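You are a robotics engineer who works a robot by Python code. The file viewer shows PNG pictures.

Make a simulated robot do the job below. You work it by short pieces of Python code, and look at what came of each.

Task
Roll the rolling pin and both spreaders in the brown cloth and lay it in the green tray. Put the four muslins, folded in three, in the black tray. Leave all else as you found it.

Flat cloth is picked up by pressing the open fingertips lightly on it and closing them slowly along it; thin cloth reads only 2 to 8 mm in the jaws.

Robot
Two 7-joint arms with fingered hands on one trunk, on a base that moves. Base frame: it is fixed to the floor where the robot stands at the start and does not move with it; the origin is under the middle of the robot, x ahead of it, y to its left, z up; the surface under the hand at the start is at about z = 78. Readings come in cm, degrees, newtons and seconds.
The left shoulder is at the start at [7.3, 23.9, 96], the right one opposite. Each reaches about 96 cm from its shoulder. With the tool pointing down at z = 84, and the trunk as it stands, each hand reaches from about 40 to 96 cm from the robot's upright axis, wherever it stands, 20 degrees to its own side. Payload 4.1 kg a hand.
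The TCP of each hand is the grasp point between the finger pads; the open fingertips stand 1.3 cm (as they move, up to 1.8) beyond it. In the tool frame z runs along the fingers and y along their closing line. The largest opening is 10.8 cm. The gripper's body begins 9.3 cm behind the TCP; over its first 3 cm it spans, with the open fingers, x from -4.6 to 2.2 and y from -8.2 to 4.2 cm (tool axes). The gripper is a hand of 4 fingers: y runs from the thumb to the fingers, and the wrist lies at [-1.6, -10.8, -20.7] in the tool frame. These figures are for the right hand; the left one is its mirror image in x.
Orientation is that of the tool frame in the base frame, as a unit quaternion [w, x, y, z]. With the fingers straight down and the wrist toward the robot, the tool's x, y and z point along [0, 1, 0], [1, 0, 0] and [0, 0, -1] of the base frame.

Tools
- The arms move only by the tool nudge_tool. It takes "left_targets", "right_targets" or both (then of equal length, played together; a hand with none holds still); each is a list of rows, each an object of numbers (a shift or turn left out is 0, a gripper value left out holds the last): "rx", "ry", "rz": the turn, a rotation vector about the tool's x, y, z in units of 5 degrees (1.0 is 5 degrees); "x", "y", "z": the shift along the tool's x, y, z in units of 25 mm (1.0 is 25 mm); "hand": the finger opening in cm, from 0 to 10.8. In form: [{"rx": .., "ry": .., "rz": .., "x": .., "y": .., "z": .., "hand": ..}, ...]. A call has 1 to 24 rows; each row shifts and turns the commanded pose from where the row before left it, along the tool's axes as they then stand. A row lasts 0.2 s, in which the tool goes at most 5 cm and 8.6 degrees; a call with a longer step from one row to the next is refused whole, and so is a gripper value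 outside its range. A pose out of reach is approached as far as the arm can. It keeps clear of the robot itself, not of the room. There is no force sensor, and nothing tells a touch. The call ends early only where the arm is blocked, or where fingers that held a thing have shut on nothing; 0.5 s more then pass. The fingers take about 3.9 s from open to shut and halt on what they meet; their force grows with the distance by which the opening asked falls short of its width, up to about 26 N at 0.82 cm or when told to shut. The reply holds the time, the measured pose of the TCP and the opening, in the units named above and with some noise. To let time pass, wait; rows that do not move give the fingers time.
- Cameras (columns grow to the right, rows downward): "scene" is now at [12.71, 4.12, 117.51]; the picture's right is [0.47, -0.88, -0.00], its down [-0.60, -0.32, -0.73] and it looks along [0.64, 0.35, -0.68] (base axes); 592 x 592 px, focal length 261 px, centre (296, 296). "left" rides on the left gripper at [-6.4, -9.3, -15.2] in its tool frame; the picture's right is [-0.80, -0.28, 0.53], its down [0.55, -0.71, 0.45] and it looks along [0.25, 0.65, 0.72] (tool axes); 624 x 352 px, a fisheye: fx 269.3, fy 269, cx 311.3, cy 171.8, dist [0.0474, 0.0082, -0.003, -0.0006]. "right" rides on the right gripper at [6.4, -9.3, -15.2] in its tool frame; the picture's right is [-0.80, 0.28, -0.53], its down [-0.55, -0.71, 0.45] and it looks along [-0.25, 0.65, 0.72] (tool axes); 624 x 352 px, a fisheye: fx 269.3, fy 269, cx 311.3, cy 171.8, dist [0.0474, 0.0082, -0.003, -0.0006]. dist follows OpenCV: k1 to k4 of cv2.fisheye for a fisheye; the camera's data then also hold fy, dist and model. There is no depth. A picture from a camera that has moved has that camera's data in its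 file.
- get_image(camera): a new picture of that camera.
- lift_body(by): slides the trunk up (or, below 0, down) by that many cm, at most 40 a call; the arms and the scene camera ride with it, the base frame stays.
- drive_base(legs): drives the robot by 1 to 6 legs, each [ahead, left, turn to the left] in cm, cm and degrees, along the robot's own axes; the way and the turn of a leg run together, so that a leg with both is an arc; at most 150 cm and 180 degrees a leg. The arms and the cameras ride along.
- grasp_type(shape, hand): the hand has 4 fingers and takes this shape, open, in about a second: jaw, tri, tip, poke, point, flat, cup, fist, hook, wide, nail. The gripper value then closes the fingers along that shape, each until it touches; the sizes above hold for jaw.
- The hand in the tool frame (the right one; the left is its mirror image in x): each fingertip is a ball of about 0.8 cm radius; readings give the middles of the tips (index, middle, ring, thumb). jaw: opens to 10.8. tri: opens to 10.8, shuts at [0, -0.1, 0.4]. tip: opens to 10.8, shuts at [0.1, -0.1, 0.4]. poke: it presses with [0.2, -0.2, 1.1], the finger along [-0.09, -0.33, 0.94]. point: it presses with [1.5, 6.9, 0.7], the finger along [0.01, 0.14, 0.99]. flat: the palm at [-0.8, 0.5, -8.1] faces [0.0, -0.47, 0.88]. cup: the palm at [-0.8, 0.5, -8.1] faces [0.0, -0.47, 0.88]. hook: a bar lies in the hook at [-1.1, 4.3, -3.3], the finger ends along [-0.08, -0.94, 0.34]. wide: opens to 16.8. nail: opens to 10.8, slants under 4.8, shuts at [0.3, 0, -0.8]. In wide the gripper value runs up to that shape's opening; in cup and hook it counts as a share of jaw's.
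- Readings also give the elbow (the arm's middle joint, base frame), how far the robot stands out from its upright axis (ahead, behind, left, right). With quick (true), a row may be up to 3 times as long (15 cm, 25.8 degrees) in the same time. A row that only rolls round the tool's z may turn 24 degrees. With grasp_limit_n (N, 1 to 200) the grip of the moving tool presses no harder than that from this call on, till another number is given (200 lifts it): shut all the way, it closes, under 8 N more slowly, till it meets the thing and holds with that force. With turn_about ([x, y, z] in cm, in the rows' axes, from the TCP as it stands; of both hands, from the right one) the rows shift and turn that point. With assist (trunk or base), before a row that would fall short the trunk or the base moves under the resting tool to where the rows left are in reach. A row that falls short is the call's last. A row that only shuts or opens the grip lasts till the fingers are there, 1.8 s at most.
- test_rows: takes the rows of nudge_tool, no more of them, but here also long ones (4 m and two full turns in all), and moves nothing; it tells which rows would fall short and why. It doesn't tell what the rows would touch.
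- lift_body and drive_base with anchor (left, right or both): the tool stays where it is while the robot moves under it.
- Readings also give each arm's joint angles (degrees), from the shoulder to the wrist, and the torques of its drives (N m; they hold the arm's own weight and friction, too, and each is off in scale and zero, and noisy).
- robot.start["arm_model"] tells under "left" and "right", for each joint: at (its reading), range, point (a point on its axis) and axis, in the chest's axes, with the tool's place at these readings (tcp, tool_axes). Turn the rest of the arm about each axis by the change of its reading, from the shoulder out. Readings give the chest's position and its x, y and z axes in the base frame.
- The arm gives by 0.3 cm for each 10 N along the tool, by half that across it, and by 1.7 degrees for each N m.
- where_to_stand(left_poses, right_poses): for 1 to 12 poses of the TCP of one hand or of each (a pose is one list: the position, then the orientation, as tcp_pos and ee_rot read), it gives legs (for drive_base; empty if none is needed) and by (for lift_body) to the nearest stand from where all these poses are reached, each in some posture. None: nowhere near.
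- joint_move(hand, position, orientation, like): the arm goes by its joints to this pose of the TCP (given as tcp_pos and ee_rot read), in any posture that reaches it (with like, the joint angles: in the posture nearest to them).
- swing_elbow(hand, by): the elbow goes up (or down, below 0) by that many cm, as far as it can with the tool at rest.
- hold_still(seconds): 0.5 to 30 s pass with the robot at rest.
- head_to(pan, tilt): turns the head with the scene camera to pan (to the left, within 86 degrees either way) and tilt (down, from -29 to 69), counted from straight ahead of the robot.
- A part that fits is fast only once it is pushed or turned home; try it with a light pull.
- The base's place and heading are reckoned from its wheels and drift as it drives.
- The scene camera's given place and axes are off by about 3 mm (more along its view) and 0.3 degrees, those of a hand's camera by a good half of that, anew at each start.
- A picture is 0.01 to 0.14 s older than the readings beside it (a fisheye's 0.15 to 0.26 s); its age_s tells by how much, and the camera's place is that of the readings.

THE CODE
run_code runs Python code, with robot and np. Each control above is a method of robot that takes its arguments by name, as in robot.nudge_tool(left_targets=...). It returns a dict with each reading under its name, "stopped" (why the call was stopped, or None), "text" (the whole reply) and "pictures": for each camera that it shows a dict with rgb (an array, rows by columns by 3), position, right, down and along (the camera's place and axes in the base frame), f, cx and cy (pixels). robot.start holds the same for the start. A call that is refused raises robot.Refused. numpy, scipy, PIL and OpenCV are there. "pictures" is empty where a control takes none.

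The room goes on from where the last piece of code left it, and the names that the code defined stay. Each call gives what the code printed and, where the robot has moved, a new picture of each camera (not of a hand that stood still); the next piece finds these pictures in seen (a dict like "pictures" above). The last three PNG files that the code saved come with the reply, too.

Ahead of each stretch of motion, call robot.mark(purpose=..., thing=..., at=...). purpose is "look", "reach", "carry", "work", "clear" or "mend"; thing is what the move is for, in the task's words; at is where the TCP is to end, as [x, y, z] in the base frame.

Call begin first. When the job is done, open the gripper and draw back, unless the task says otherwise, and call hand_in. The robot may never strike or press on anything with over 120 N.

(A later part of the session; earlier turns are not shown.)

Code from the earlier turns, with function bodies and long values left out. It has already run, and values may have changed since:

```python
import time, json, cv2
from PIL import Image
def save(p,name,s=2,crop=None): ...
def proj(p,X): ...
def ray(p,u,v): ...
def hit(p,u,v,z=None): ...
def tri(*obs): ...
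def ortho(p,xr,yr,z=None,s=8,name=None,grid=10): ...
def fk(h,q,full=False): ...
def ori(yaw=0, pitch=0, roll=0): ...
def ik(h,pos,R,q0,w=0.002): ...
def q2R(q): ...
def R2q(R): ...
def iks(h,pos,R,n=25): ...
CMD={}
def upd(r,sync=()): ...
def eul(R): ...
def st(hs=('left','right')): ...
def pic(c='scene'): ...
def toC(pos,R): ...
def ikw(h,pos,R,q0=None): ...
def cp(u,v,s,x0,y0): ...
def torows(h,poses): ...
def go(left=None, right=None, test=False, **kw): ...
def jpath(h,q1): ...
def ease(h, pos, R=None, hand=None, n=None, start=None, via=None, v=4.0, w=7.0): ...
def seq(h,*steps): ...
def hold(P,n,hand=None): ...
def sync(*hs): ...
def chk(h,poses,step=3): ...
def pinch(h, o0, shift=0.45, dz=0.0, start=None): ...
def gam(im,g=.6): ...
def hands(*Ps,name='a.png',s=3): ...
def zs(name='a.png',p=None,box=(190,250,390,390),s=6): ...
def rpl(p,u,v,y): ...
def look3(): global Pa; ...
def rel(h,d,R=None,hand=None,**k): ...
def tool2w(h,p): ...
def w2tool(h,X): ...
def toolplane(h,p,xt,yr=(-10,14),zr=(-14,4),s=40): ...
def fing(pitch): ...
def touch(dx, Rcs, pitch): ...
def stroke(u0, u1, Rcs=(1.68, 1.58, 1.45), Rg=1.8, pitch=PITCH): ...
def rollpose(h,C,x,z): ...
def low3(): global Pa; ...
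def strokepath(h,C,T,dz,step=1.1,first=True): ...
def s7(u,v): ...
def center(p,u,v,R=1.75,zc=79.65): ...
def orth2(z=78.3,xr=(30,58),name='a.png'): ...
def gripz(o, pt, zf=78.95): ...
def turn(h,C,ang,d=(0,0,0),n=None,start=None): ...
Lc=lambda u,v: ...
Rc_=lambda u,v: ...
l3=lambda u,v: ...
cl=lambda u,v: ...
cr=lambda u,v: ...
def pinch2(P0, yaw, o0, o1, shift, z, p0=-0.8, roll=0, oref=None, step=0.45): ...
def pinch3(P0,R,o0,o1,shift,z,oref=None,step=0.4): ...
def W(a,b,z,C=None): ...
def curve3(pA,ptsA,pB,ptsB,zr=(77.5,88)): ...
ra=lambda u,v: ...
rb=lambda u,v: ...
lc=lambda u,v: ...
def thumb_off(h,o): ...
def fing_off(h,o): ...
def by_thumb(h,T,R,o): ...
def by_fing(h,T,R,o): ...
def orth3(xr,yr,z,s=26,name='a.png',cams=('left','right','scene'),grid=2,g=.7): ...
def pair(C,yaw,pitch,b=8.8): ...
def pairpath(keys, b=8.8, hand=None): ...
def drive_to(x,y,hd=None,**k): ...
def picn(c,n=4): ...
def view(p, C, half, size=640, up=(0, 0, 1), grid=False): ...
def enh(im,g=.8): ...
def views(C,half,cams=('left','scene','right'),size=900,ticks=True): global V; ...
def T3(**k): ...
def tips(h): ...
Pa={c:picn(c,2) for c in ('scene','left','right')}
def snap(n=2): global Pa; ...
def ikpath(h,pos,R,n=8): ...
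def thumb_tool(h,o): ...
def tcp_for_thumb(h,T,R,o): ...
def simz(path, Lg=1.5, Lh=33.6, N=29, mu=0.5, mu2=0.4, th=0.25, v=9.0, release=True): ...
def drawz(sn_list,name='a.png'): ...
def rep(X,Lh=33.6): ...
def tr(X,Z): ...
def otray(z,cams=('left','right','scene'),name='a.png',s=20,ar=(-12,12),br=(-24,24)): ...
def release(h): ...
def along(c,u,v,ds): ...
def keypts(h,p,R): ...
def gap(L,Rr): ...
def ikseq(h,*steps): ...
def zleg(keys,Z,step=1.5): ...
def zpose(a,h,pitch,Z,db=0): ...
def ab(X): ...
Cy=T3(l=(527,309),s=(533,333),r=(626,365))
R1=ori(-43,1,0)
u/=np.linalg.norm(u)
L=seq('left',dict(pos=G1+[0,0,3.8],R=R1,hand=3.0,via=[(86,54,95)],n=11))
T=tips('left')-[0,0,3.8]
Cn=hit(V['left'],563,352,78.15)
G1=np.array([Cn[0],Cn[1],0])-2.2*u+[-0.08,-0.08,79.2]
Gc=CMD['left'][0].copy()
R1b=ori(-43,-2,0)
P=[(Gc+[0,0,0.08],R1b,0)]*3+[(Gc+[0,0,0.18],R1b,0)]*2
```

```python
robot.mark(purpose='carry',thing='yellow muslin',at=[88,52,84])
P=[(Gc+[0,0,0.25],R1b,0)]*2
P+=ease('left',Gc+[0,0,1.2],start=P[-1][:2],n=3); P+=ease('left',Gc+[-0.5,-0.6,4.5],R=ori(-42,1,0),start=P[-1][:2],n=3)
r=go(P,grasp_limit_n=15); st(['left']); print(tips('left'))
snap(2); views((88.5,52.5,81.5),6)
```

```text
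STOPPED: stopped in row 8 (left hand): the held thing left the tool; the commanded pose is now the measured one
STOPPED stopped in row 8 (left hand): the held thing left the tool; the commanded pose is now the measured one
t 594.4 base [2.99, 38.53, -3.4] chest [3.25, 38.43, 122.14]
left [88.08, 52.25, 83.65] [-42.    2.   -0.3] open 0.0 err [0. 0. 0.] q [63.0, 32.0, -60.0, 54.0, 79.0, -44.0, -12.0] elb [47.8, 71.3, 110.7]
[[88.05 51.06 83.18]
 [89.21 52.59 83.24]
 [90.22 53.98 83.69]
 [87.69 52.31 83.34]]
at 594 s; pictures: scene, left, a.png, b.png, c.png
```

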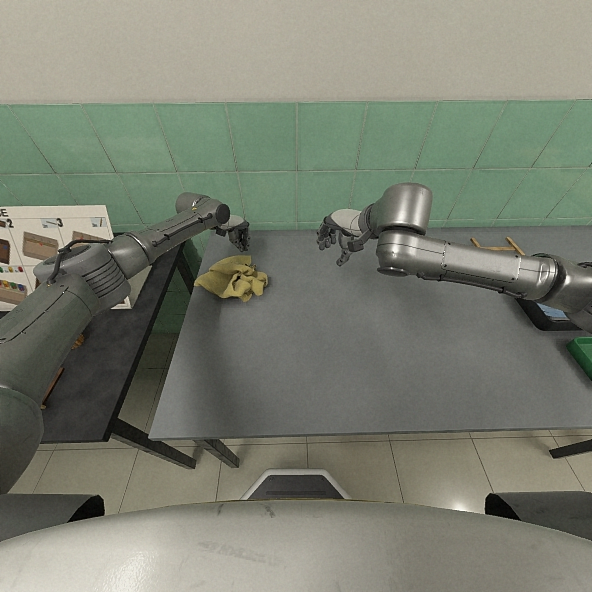

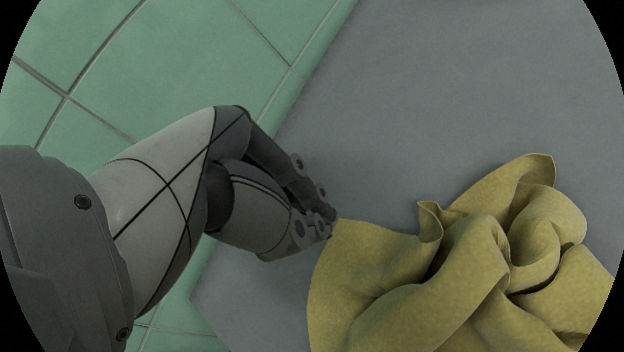

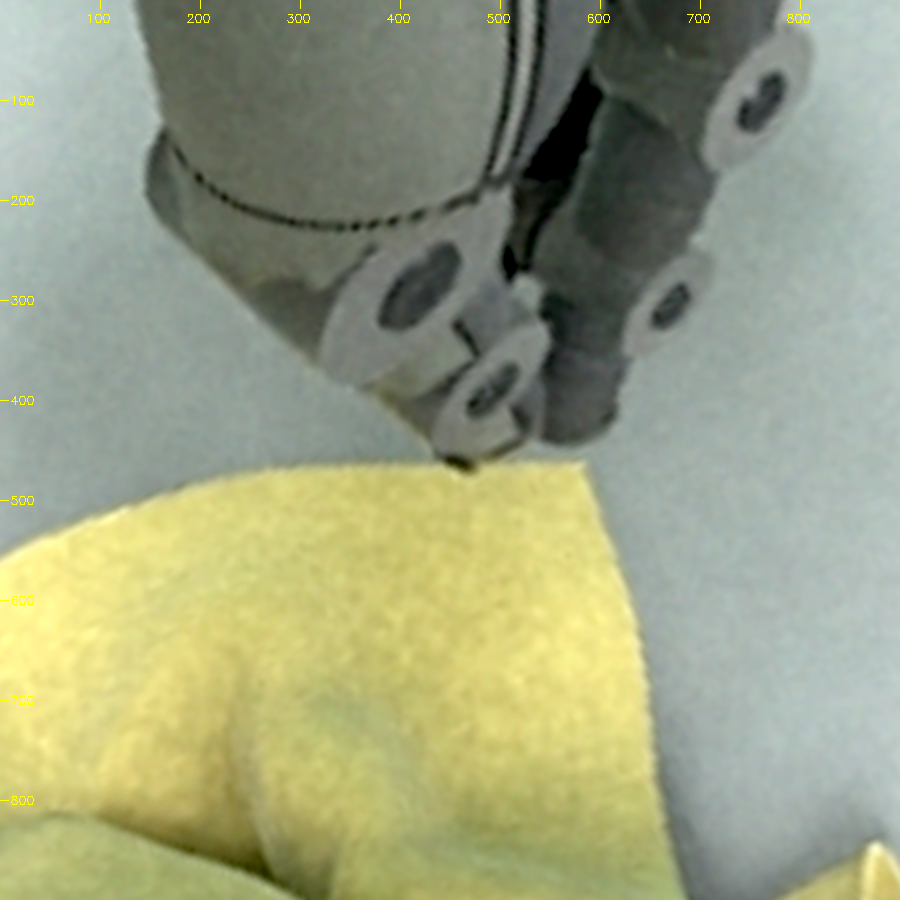

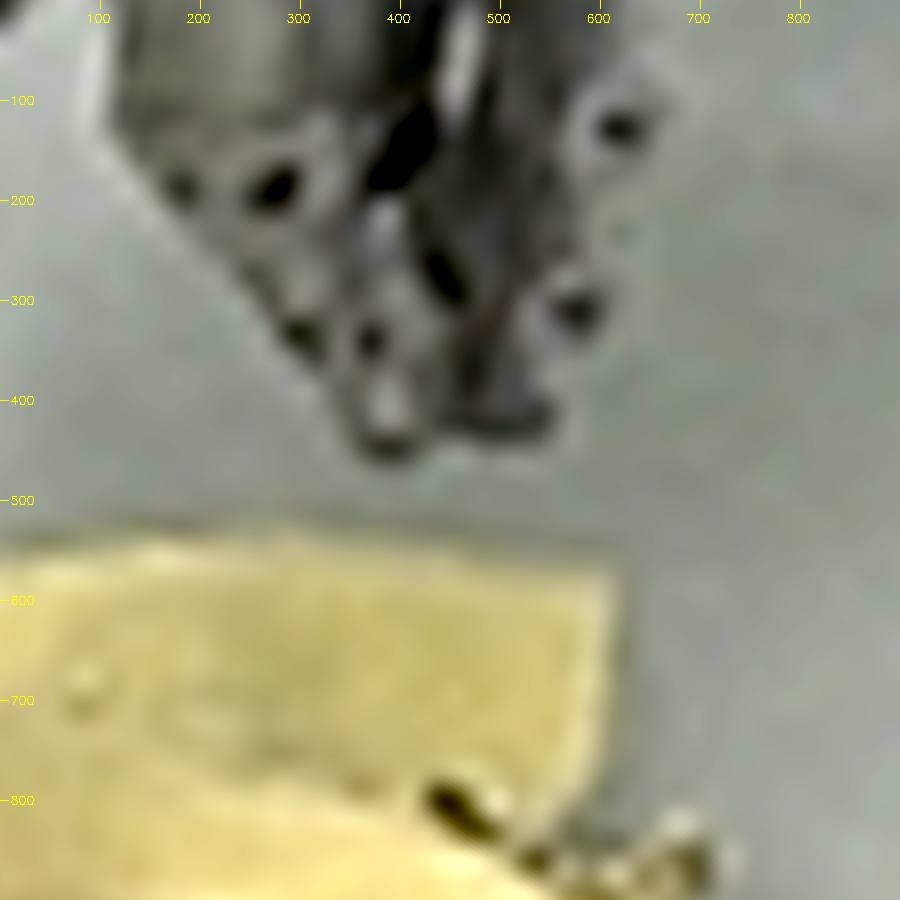

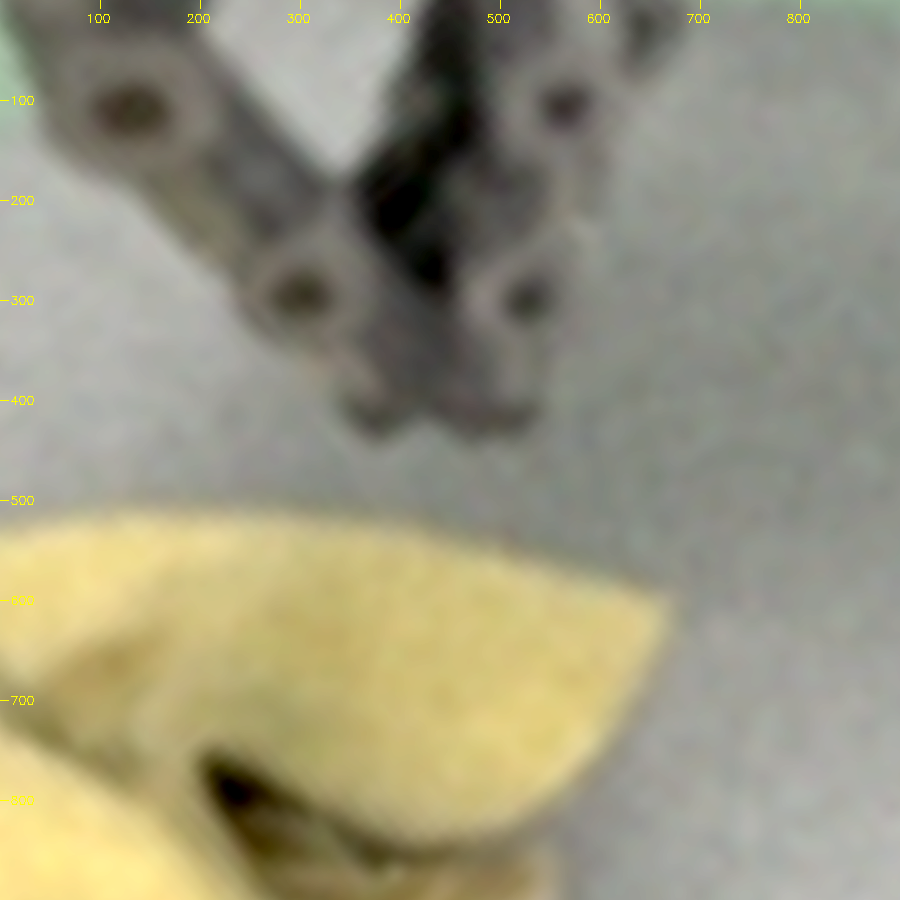

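```python
snap(4); views((82.5,47.5,80),6.5)
```

```text
at 594 s; pictures: a.png, b.png, c.png
```

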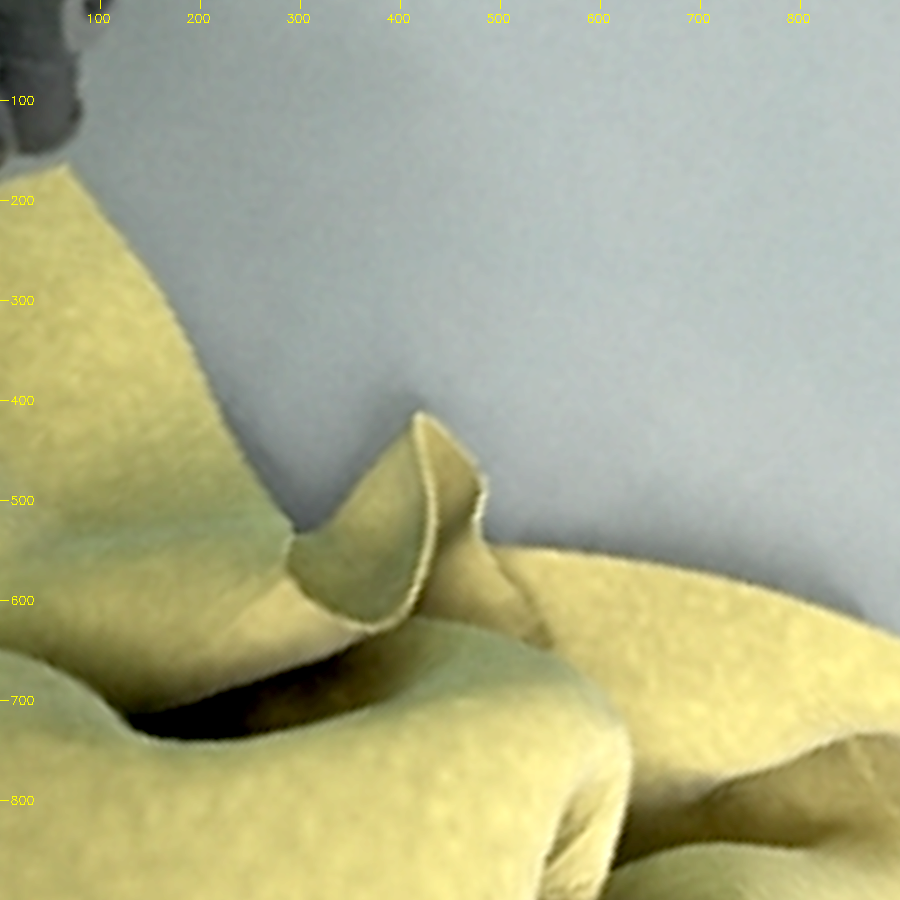

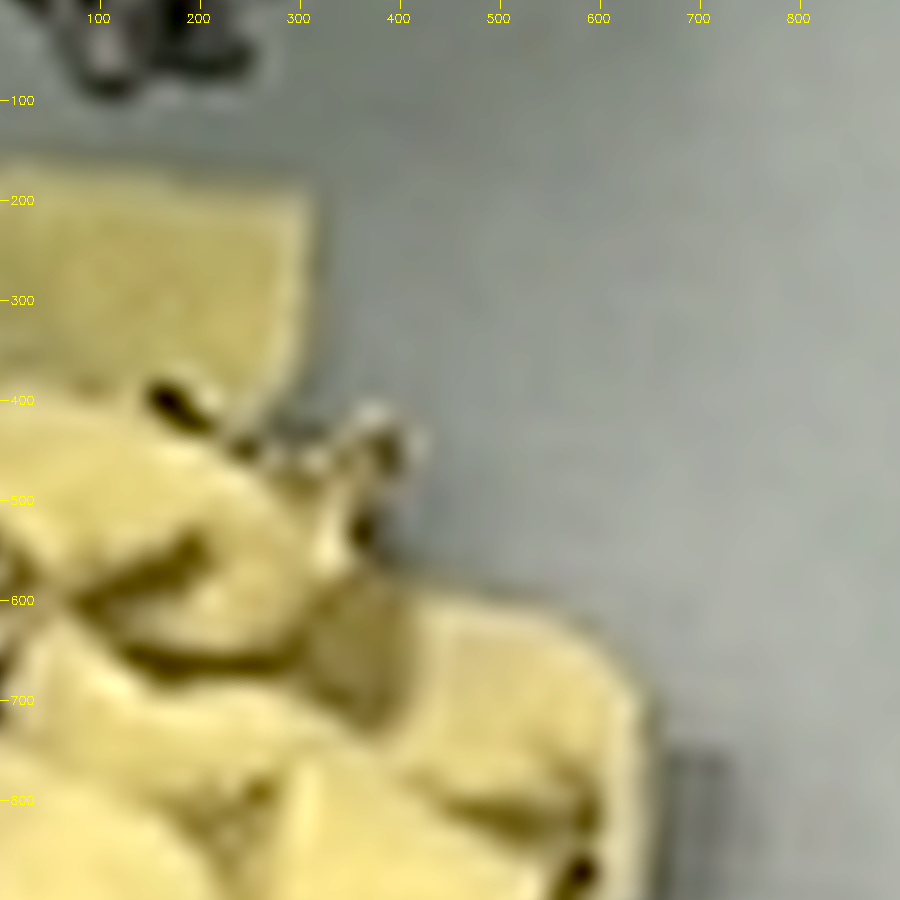

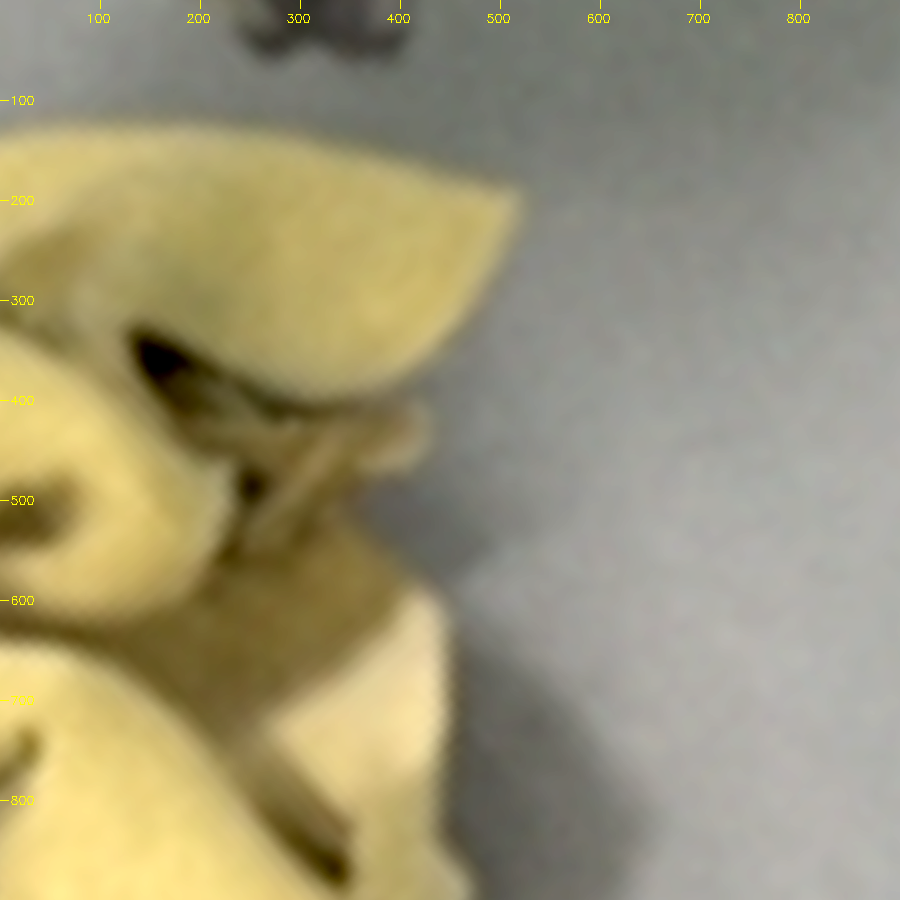

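```python
views((78,45,80),6.5)
Vr=dict(V)
a=np.hstack([enh(view(Pa[c],(77,64,79.5),6,600)['rgb']) for c in ('scene','right')]); Image.fromarray(a).save('b.png')
```

```text
at 594 s; pictures: a.png, c.png, b.png
```

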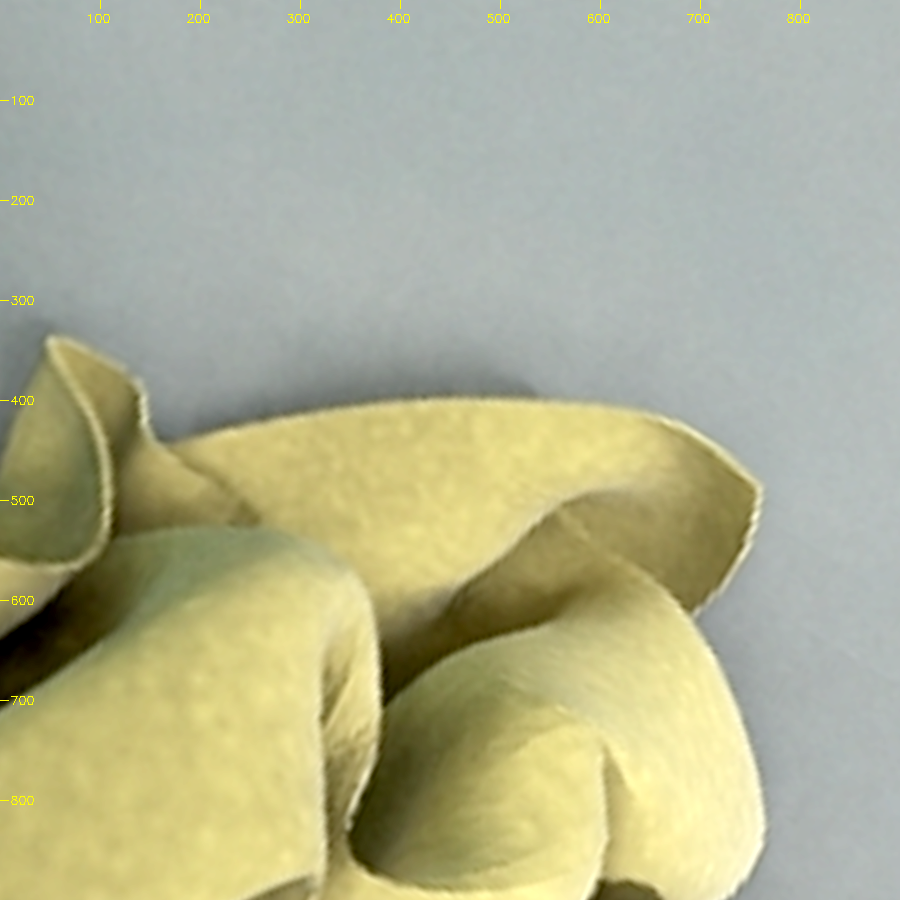

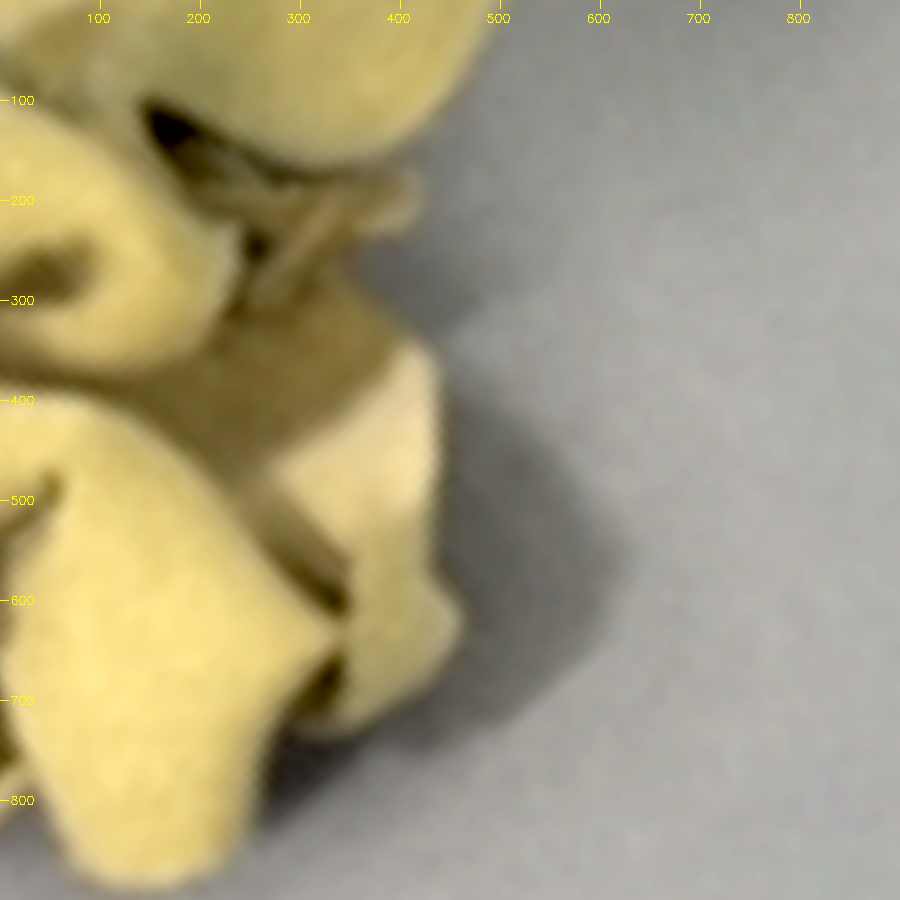

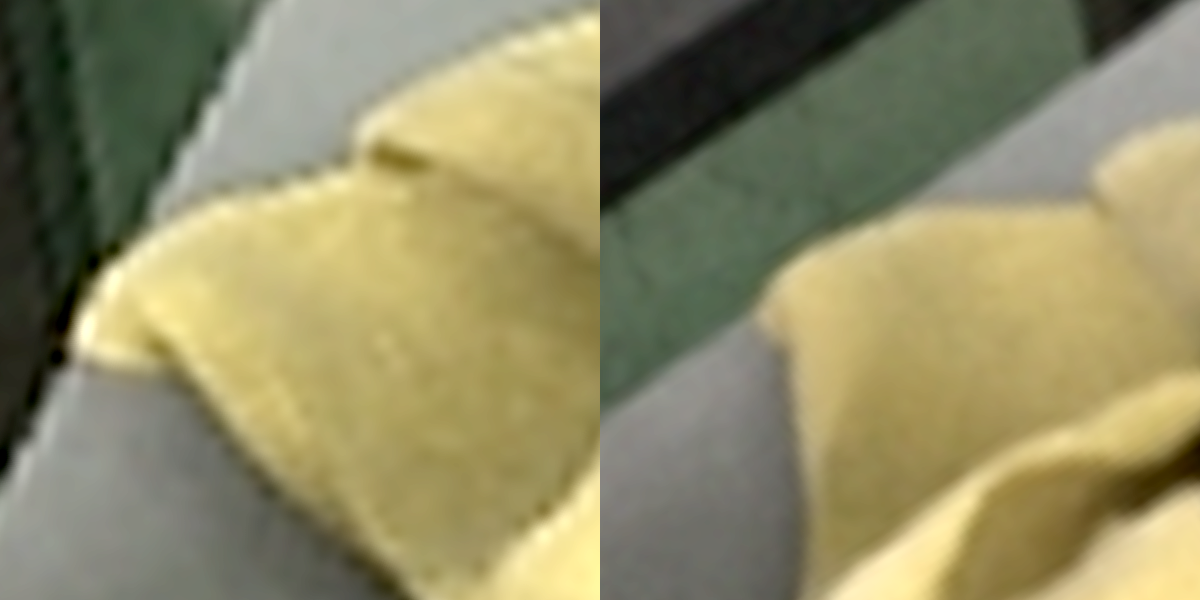

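```python
lp=[(170,445),(230,428),(300,412),(380,402),(450,398),(530,400),(600,405),(660,415),(690,430),(720,452),(762,488),(755,530),(730,580),(695,615)]
rp=[(330,275),(370,310),(410,340),(435,355),(442,400),(437,500),(432,570),(462,620),(440,670),(400,700),(350,730),(300,720)]
X=curve3(V['left'],lp,V['right'],rp); print(X); print(np.linalg.norm(np.diff(X[:,:3],axis=0),axis=1).round(1))
print(proj(V['right'],X[:,:3]).round().tolist())
print(T3(l=(762,488),r=(462,620)), T3(l=(555,508),r=(275,470)), T3(l=(50,338),r=(410,168)))
im=enh(V['scene']['rgb']).copy()
for p in proj(V['scene'],X[:,:3]): cv2.circle(im,tuple(int(v) for v in p),5,(255,0,0),-1)
Image.fromarray(im).save('b.png')
```

```text
[[81.33 47.1  78.3  11.56]
 [80.69 46.58 79.1  15.52]
 [79.95 46.06 80.   16.64]
 [79.09 45.54 80.85 10.14]
 [78.33 45.16 81.55  0.63]
 [77.42 45.25 83.05  0.52]
 [76.72 44.15 82.2   1.33]
 [76.03 43.77 82.35  0.19]
 [75.59 43.59 82.25  0.78]
 [75.08 43.4  82.    0.54]
 [74.21 42.78 81.    0.63]
 [73.85 43.03 80.4   1.41]
 [73.63 43.6  79.8   1.95]
 [73.66 44.14 79.25  1.3 ]]
[1.1 1.3 1.3 1.1 1.8 1.6 0.8 0.5 0.6 1.5 0.7 0.9 0.8]
[[443.0, 347.0], [447.0, 345.0], [447.0, 343.0], [443.0, 349.0], [435.0, 356.0], [384.0, 320.0], [440.0, 418.0], [439.0, 451.0], [437.0, 482.0], [435.0, 525.0], [456.0, 633.0], [434.0, 676.0], [396.0, 705.0], [368.0, 718.0]]
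(array([74.28, 42.79, 81.11]), [0.08, 0.08]) (array([75.9 , 45.9 , 81.79]), [0.52, 0.52]) (array([82.81, 47.96, 80.69]), [0.15, 0.15])
at 594 s; pictures: b.png
```

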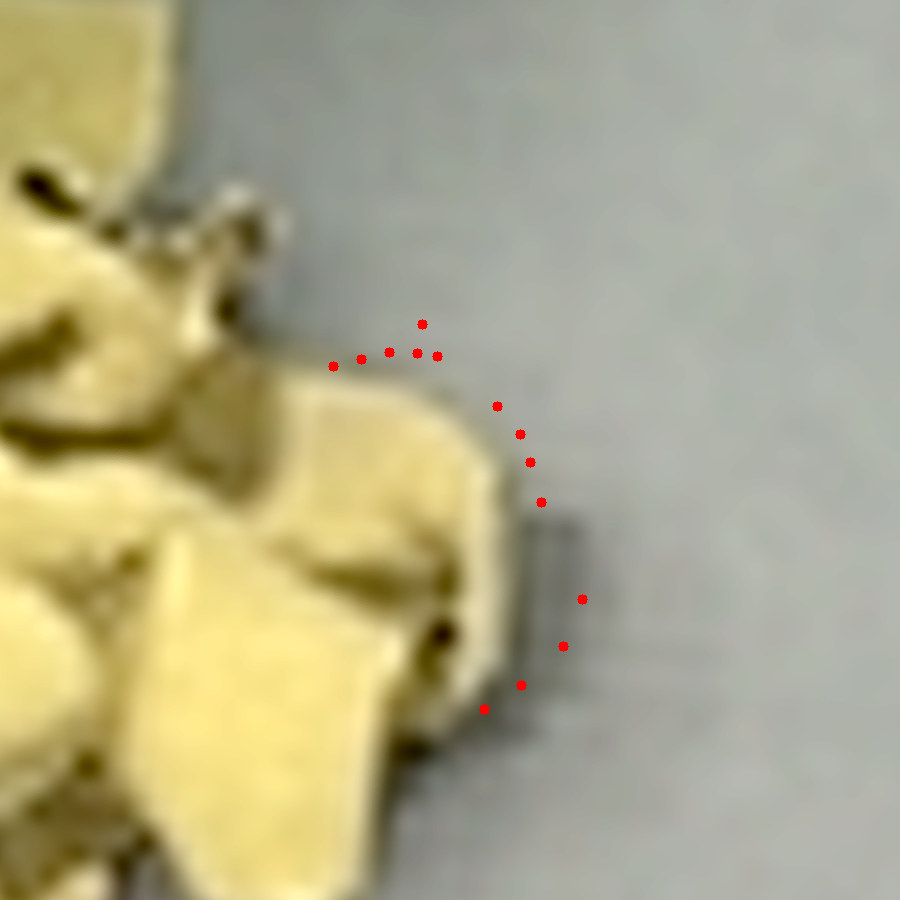

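```python
views((87.5,52.5,78.5),6,cams=('left','right'))
im=ortho(Pa['left'],(81,93),(46,60),z=78.2,s=60,grid=1); Image.fromarray(enh(im)).save('c.png')
```

```text
at 594 s; pictures: a.png, b.png, c.png
```

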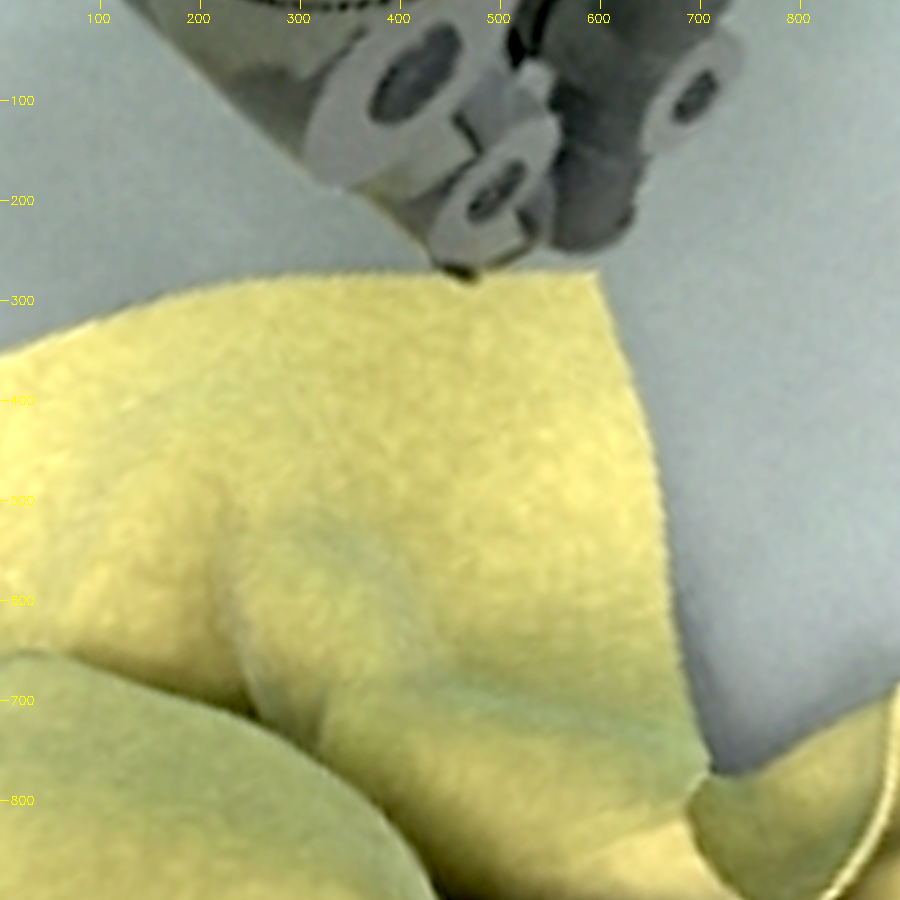

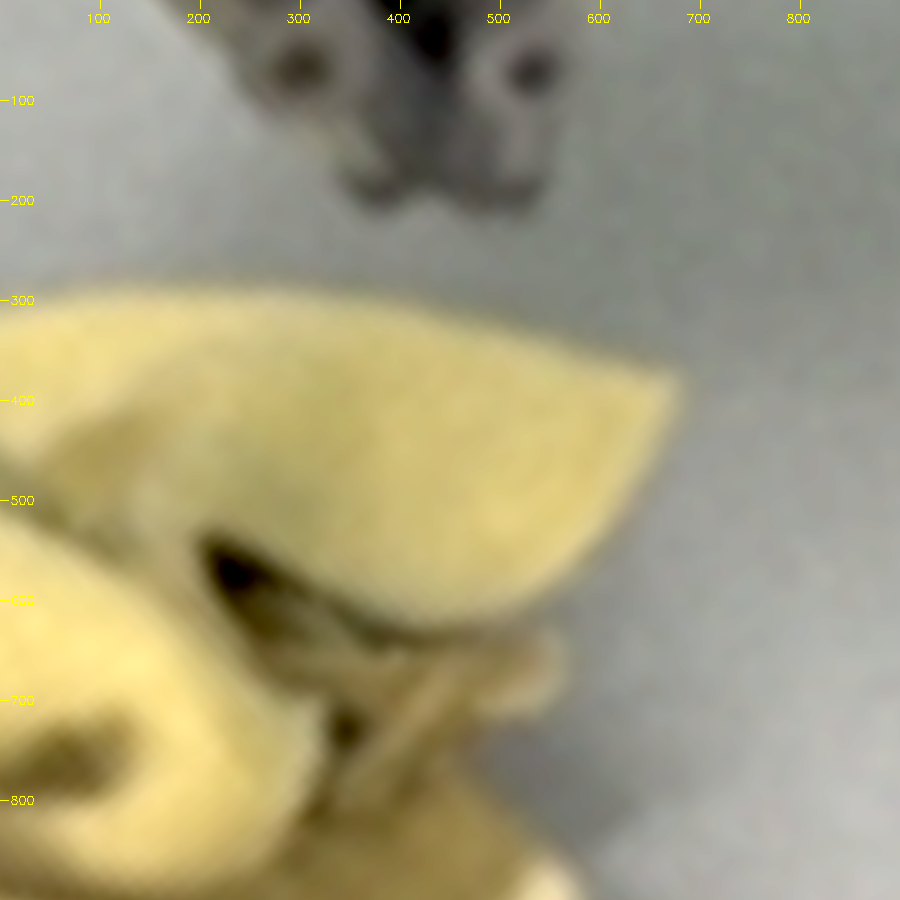

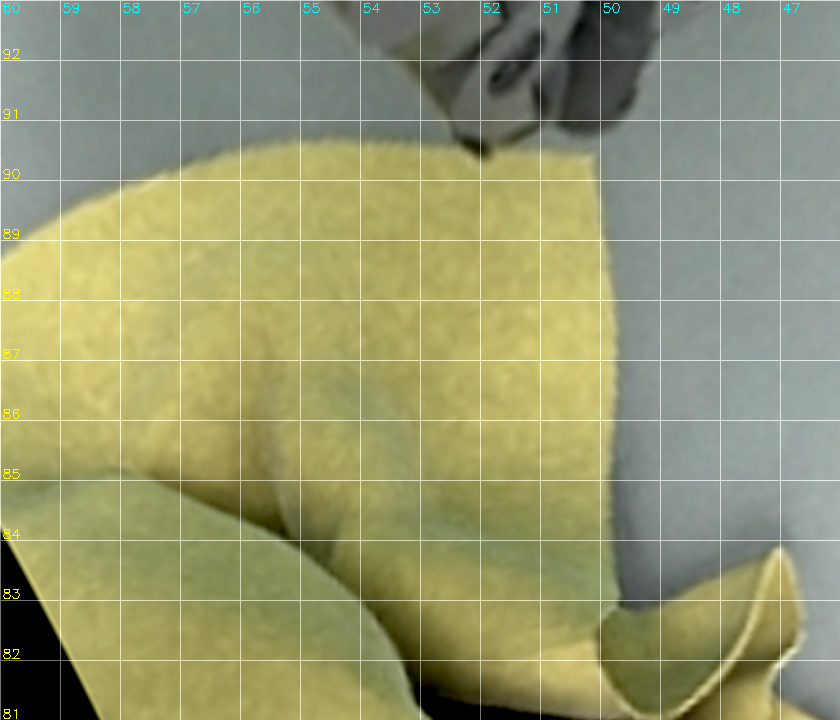

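```python
Cn=np.array([90.3,50.2,0]); R1=ori(-43,1.3,0)
G1=Cn-3.85*u+[0,0,79.1]; print(G1)
robot.mark(purpose='mend',thing='yellow muslin',at=G1.tolist())
P=seq('left',dict(pos=G1+[0,0,2.6],R=R1,hand=3.1,n=4),dict(pos=G1+[0,0,1.6],hand=3.1,n=2),dict(pos=G1,n=3))
r=go(P,grasp_limit_n=4); st(['left']); print(tips('left'))
snap(2); views((87.8,52.5,79),5,cams=('left','right'))
```

```text
[87.48428825 52.82569369 79.1       ]
t 596.6 base [2.99, 38.53, -3.4] chest [3.11, 38.39, 122.16]
left [87.52, 52.8, 79.45] [-43.    1.5   0.2] open 3.04 err [ 0.04 -0.03  0.35] q [62.0, 29.0, -59.0, 47.0, 81.0, -42.0, -19.0] elb [47.5, 69.6, 108.9]
[[88.6  50.55 79.08]
 [89.88 51.93 79.06]
 [91.1  53.18 79.45]
 [85.89 54.41 79.02]]
at 597 s; pictures: scene, left, a.png, b.png
```

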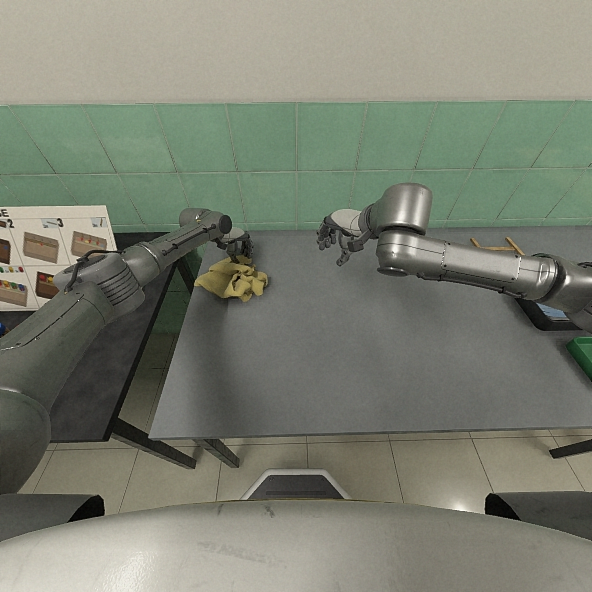

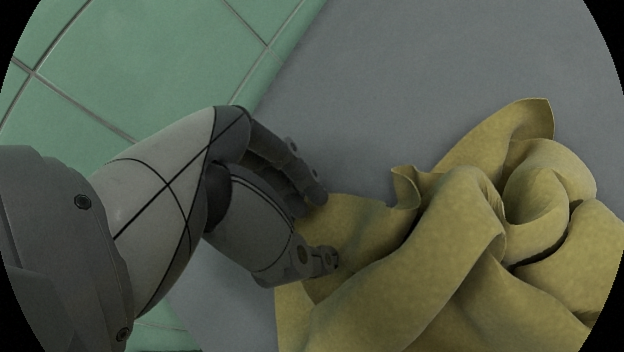

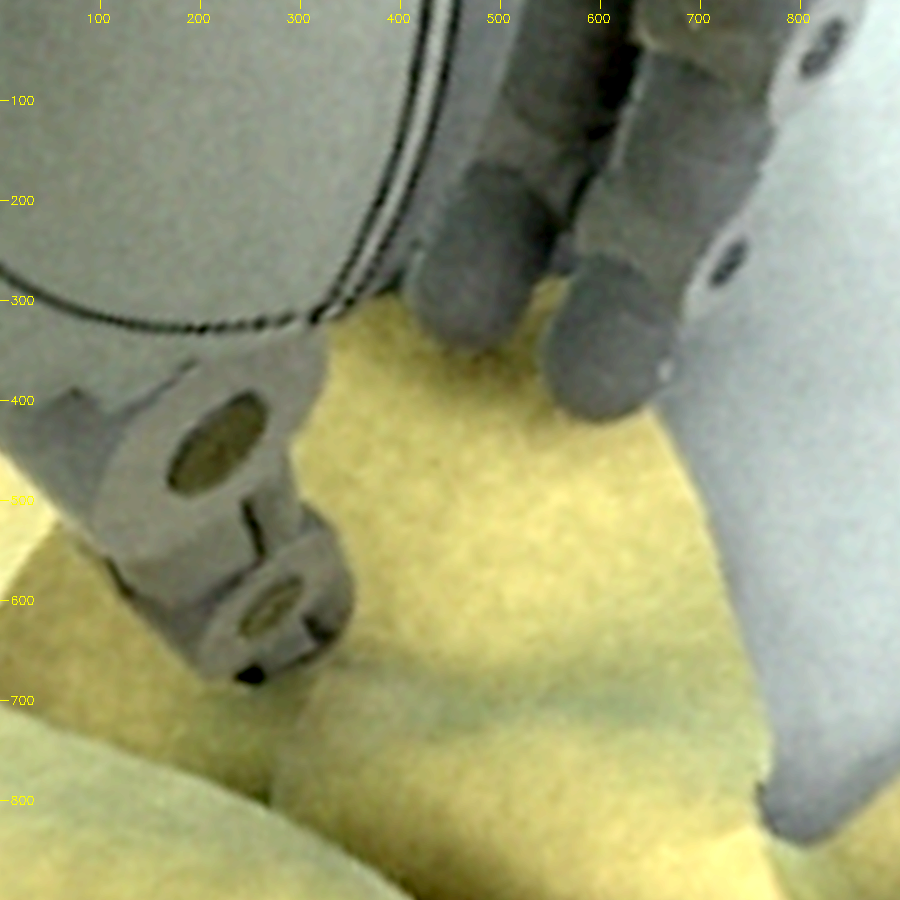

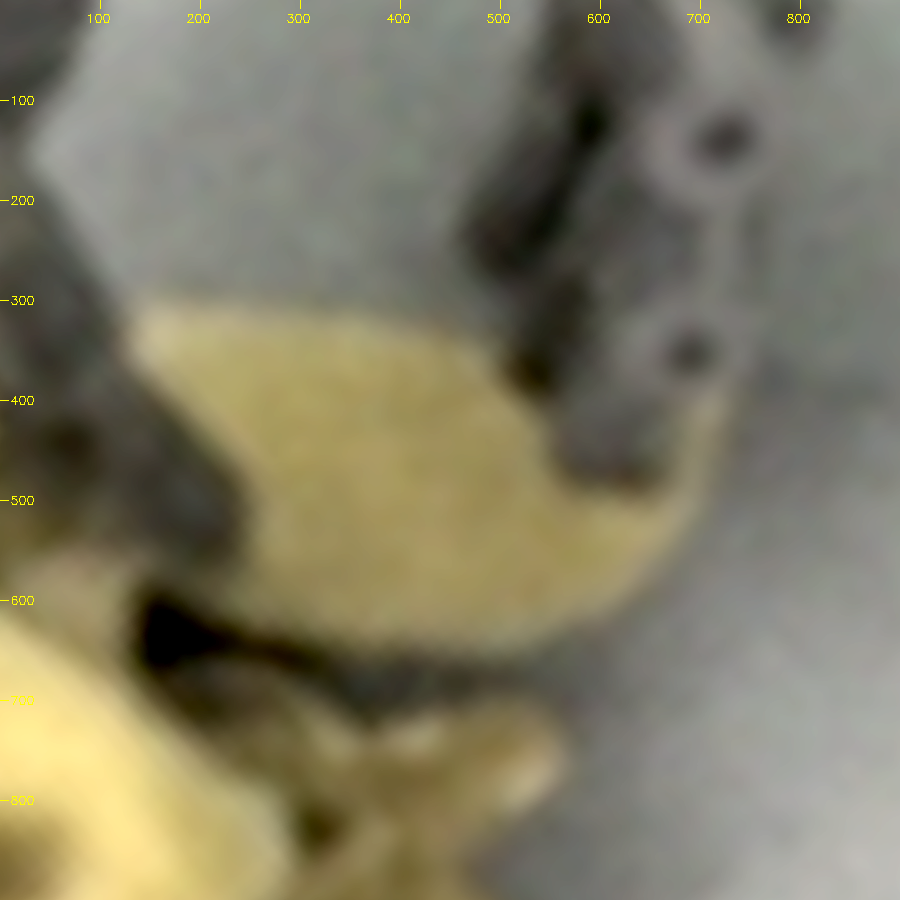

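```python
P=pinch3(G1,R1,3.1,0,0.42,79.22,step=.35); P=hold(P,3,0)
r=go(P,grasp_limit_n=5); st(['left']); print(tips('left'))
snap(2); views((87.3,53,79.3),5,cams=('left','right'))
```

```text
t 599.4 base [2.99, 38.53, -3.4] chest [3.2, 38.42, 122.14]
left [86.61, 53.63, 79.31] [-43.    1.5   0.1] open 0.86 err [ 0.08 -0.08  0.09] q [60.0, 32.0, -60.0, 53.0, 79.0, -42.0, -16.0] elb [46.8, 71.7, 108.4]
[[86.75 52.43 79.06]
 [88.05 53.58 79.04]
 [88.97 55.15 79.43]
 [86.04 53.93 79.2 ]]
at 600 s; pictures: scene, left, a.png, b.png
```

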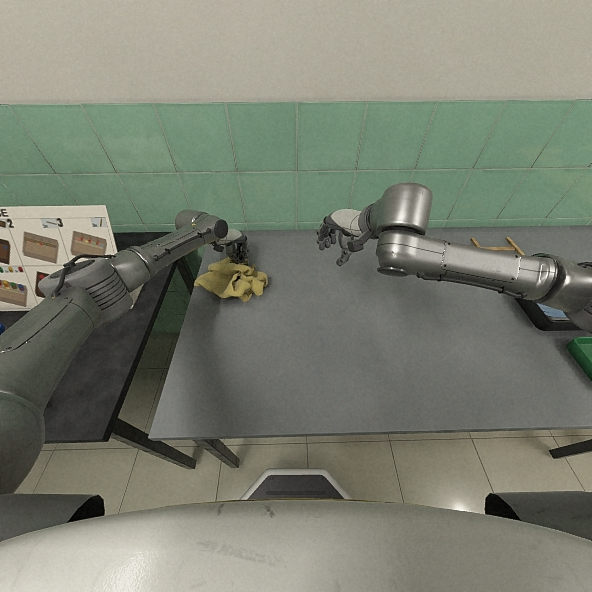

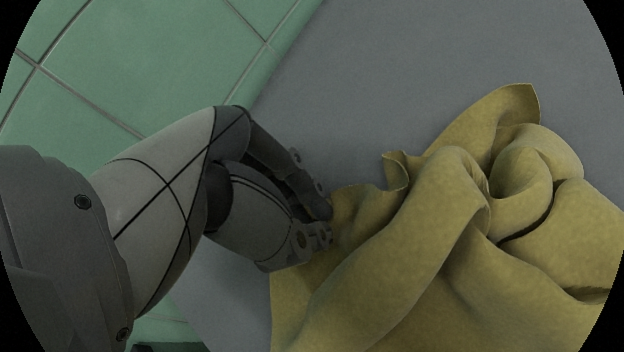

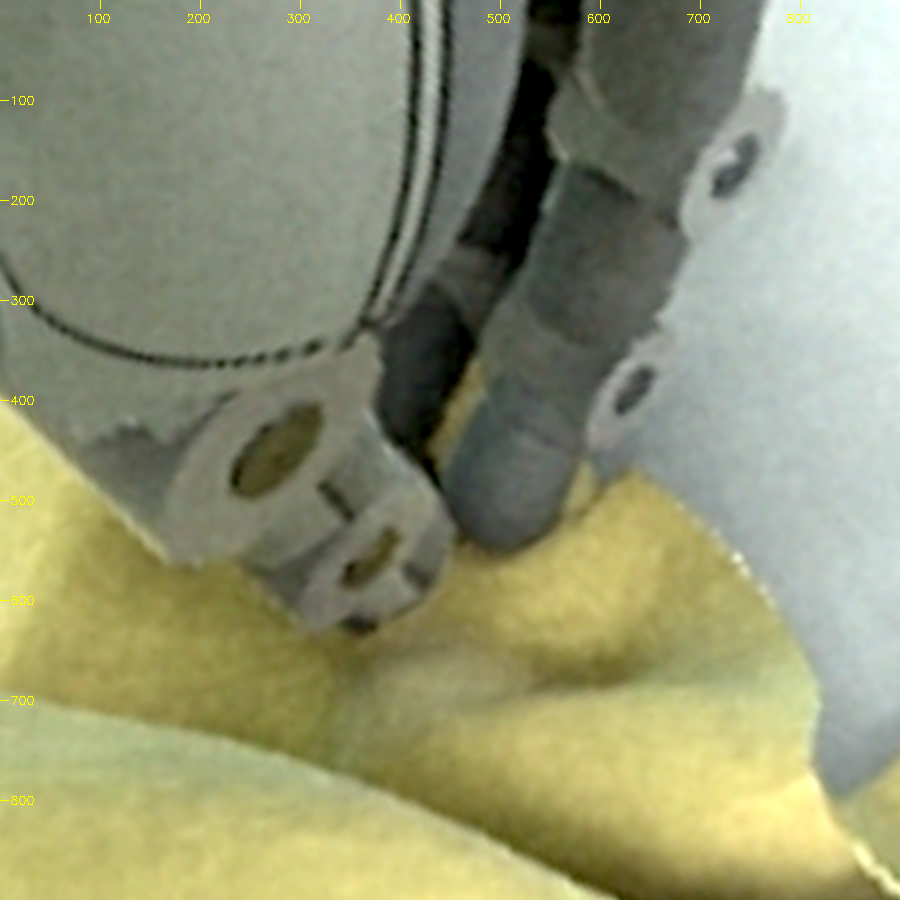

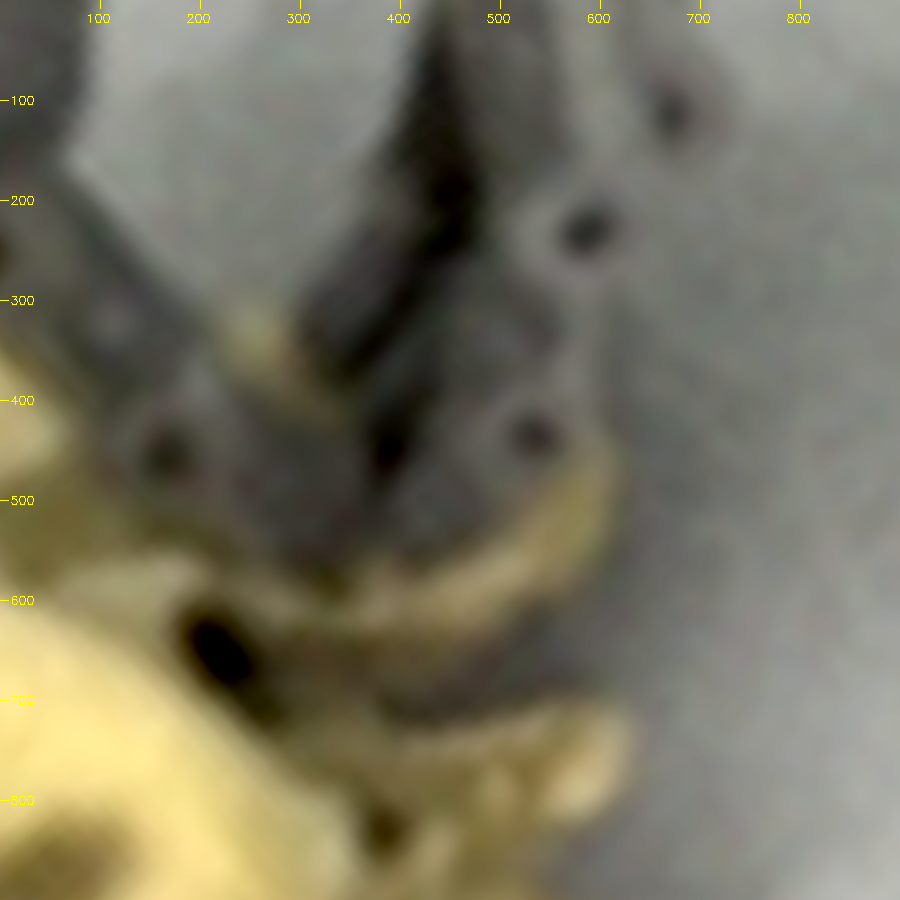

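```python
snap(8)
ims=[gam(view(Pa[c],(86.9,53.1,79),3.2,700)['rgb'],.55) for c in ('left','right')]
Image.fromarray(np.hstack(ims)).save('a.png')
print(hit(V['right'],615,440,78.2),hit(V['left'],640,468,79))
```

```text
[89.26398575 52.12955341 78.2       ] [87.03065695 50.84662172 79.        ]
at 600 s; pictures: a.png
```

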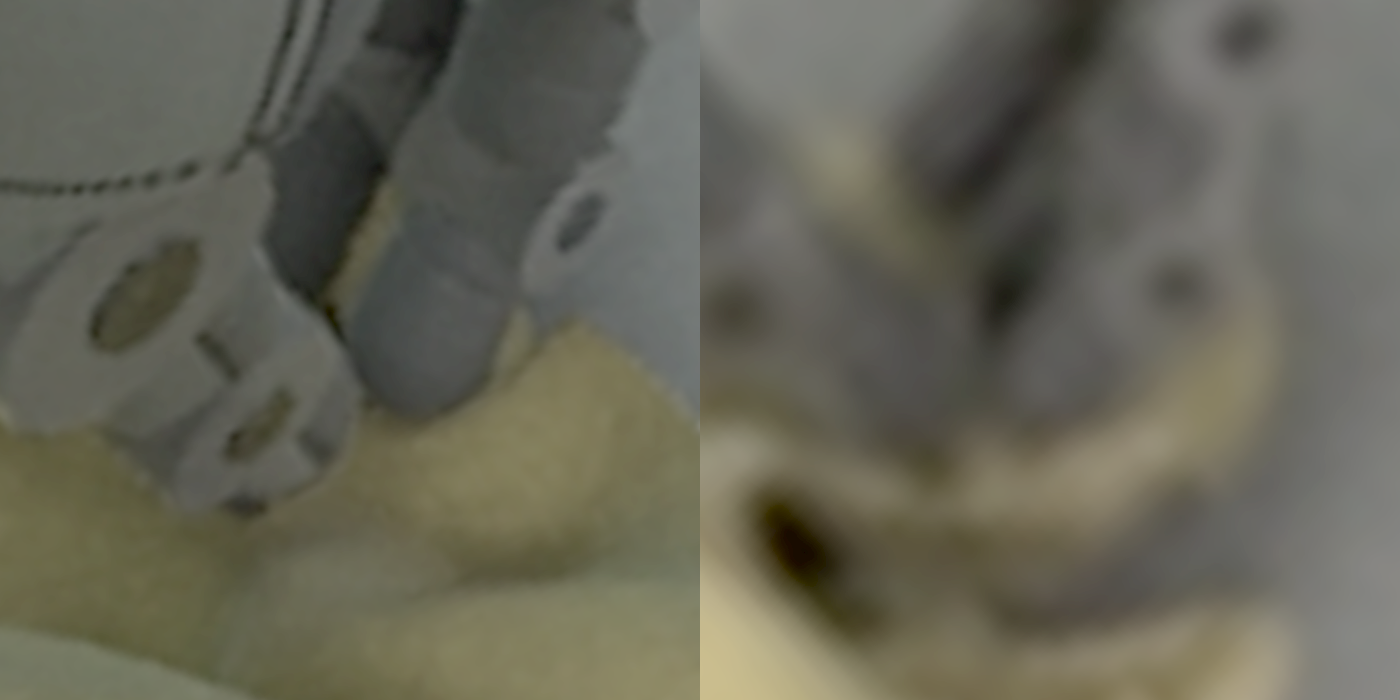

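```python
Gc=CMD['left'][0].copy()
P=[]
for o in (1.5,2.1,2.7,3.3,3.3):
    P.append((np.r_[(Gc+u*0.5*(o-0.86))[:2],79.27],ori(-43,0,0),o))
G2=P[-1][0].copy()
P+=[(np.r_[G2[:2],79.12],ori(-43,2.4,0),3.3),(np.r_[G2[:2],79.05],ori(-43,2.6,0),3.3)]
r=go(P,grasp_limit_n=9); st(['left']); print(tips('left'))
snap(3); views((87.5,52.8,79),5,cams=('left','right'))
```

```text
t 601.4 base [2.99, 38.54, -3.4] chest [3.15, 38.42, 122.14]
left [87.48, 52.86, 79.26] [-42.9   2.5   0.2] open 3.14 err [ 0.06 -0.02  0.21] q [61.0, 30.0, -59.0, 48.0, 80.0, -41.0, -19.0] elb [47.3, 70.1, 108.5]
[[88.7  50.52 78.98]
 [89.82 52.08 78.92]
 [91.02 53.29 79.34]
 [86.58 53.76 79.08]]
at 602 s; pictures: scene, left, a.png, b.png
```

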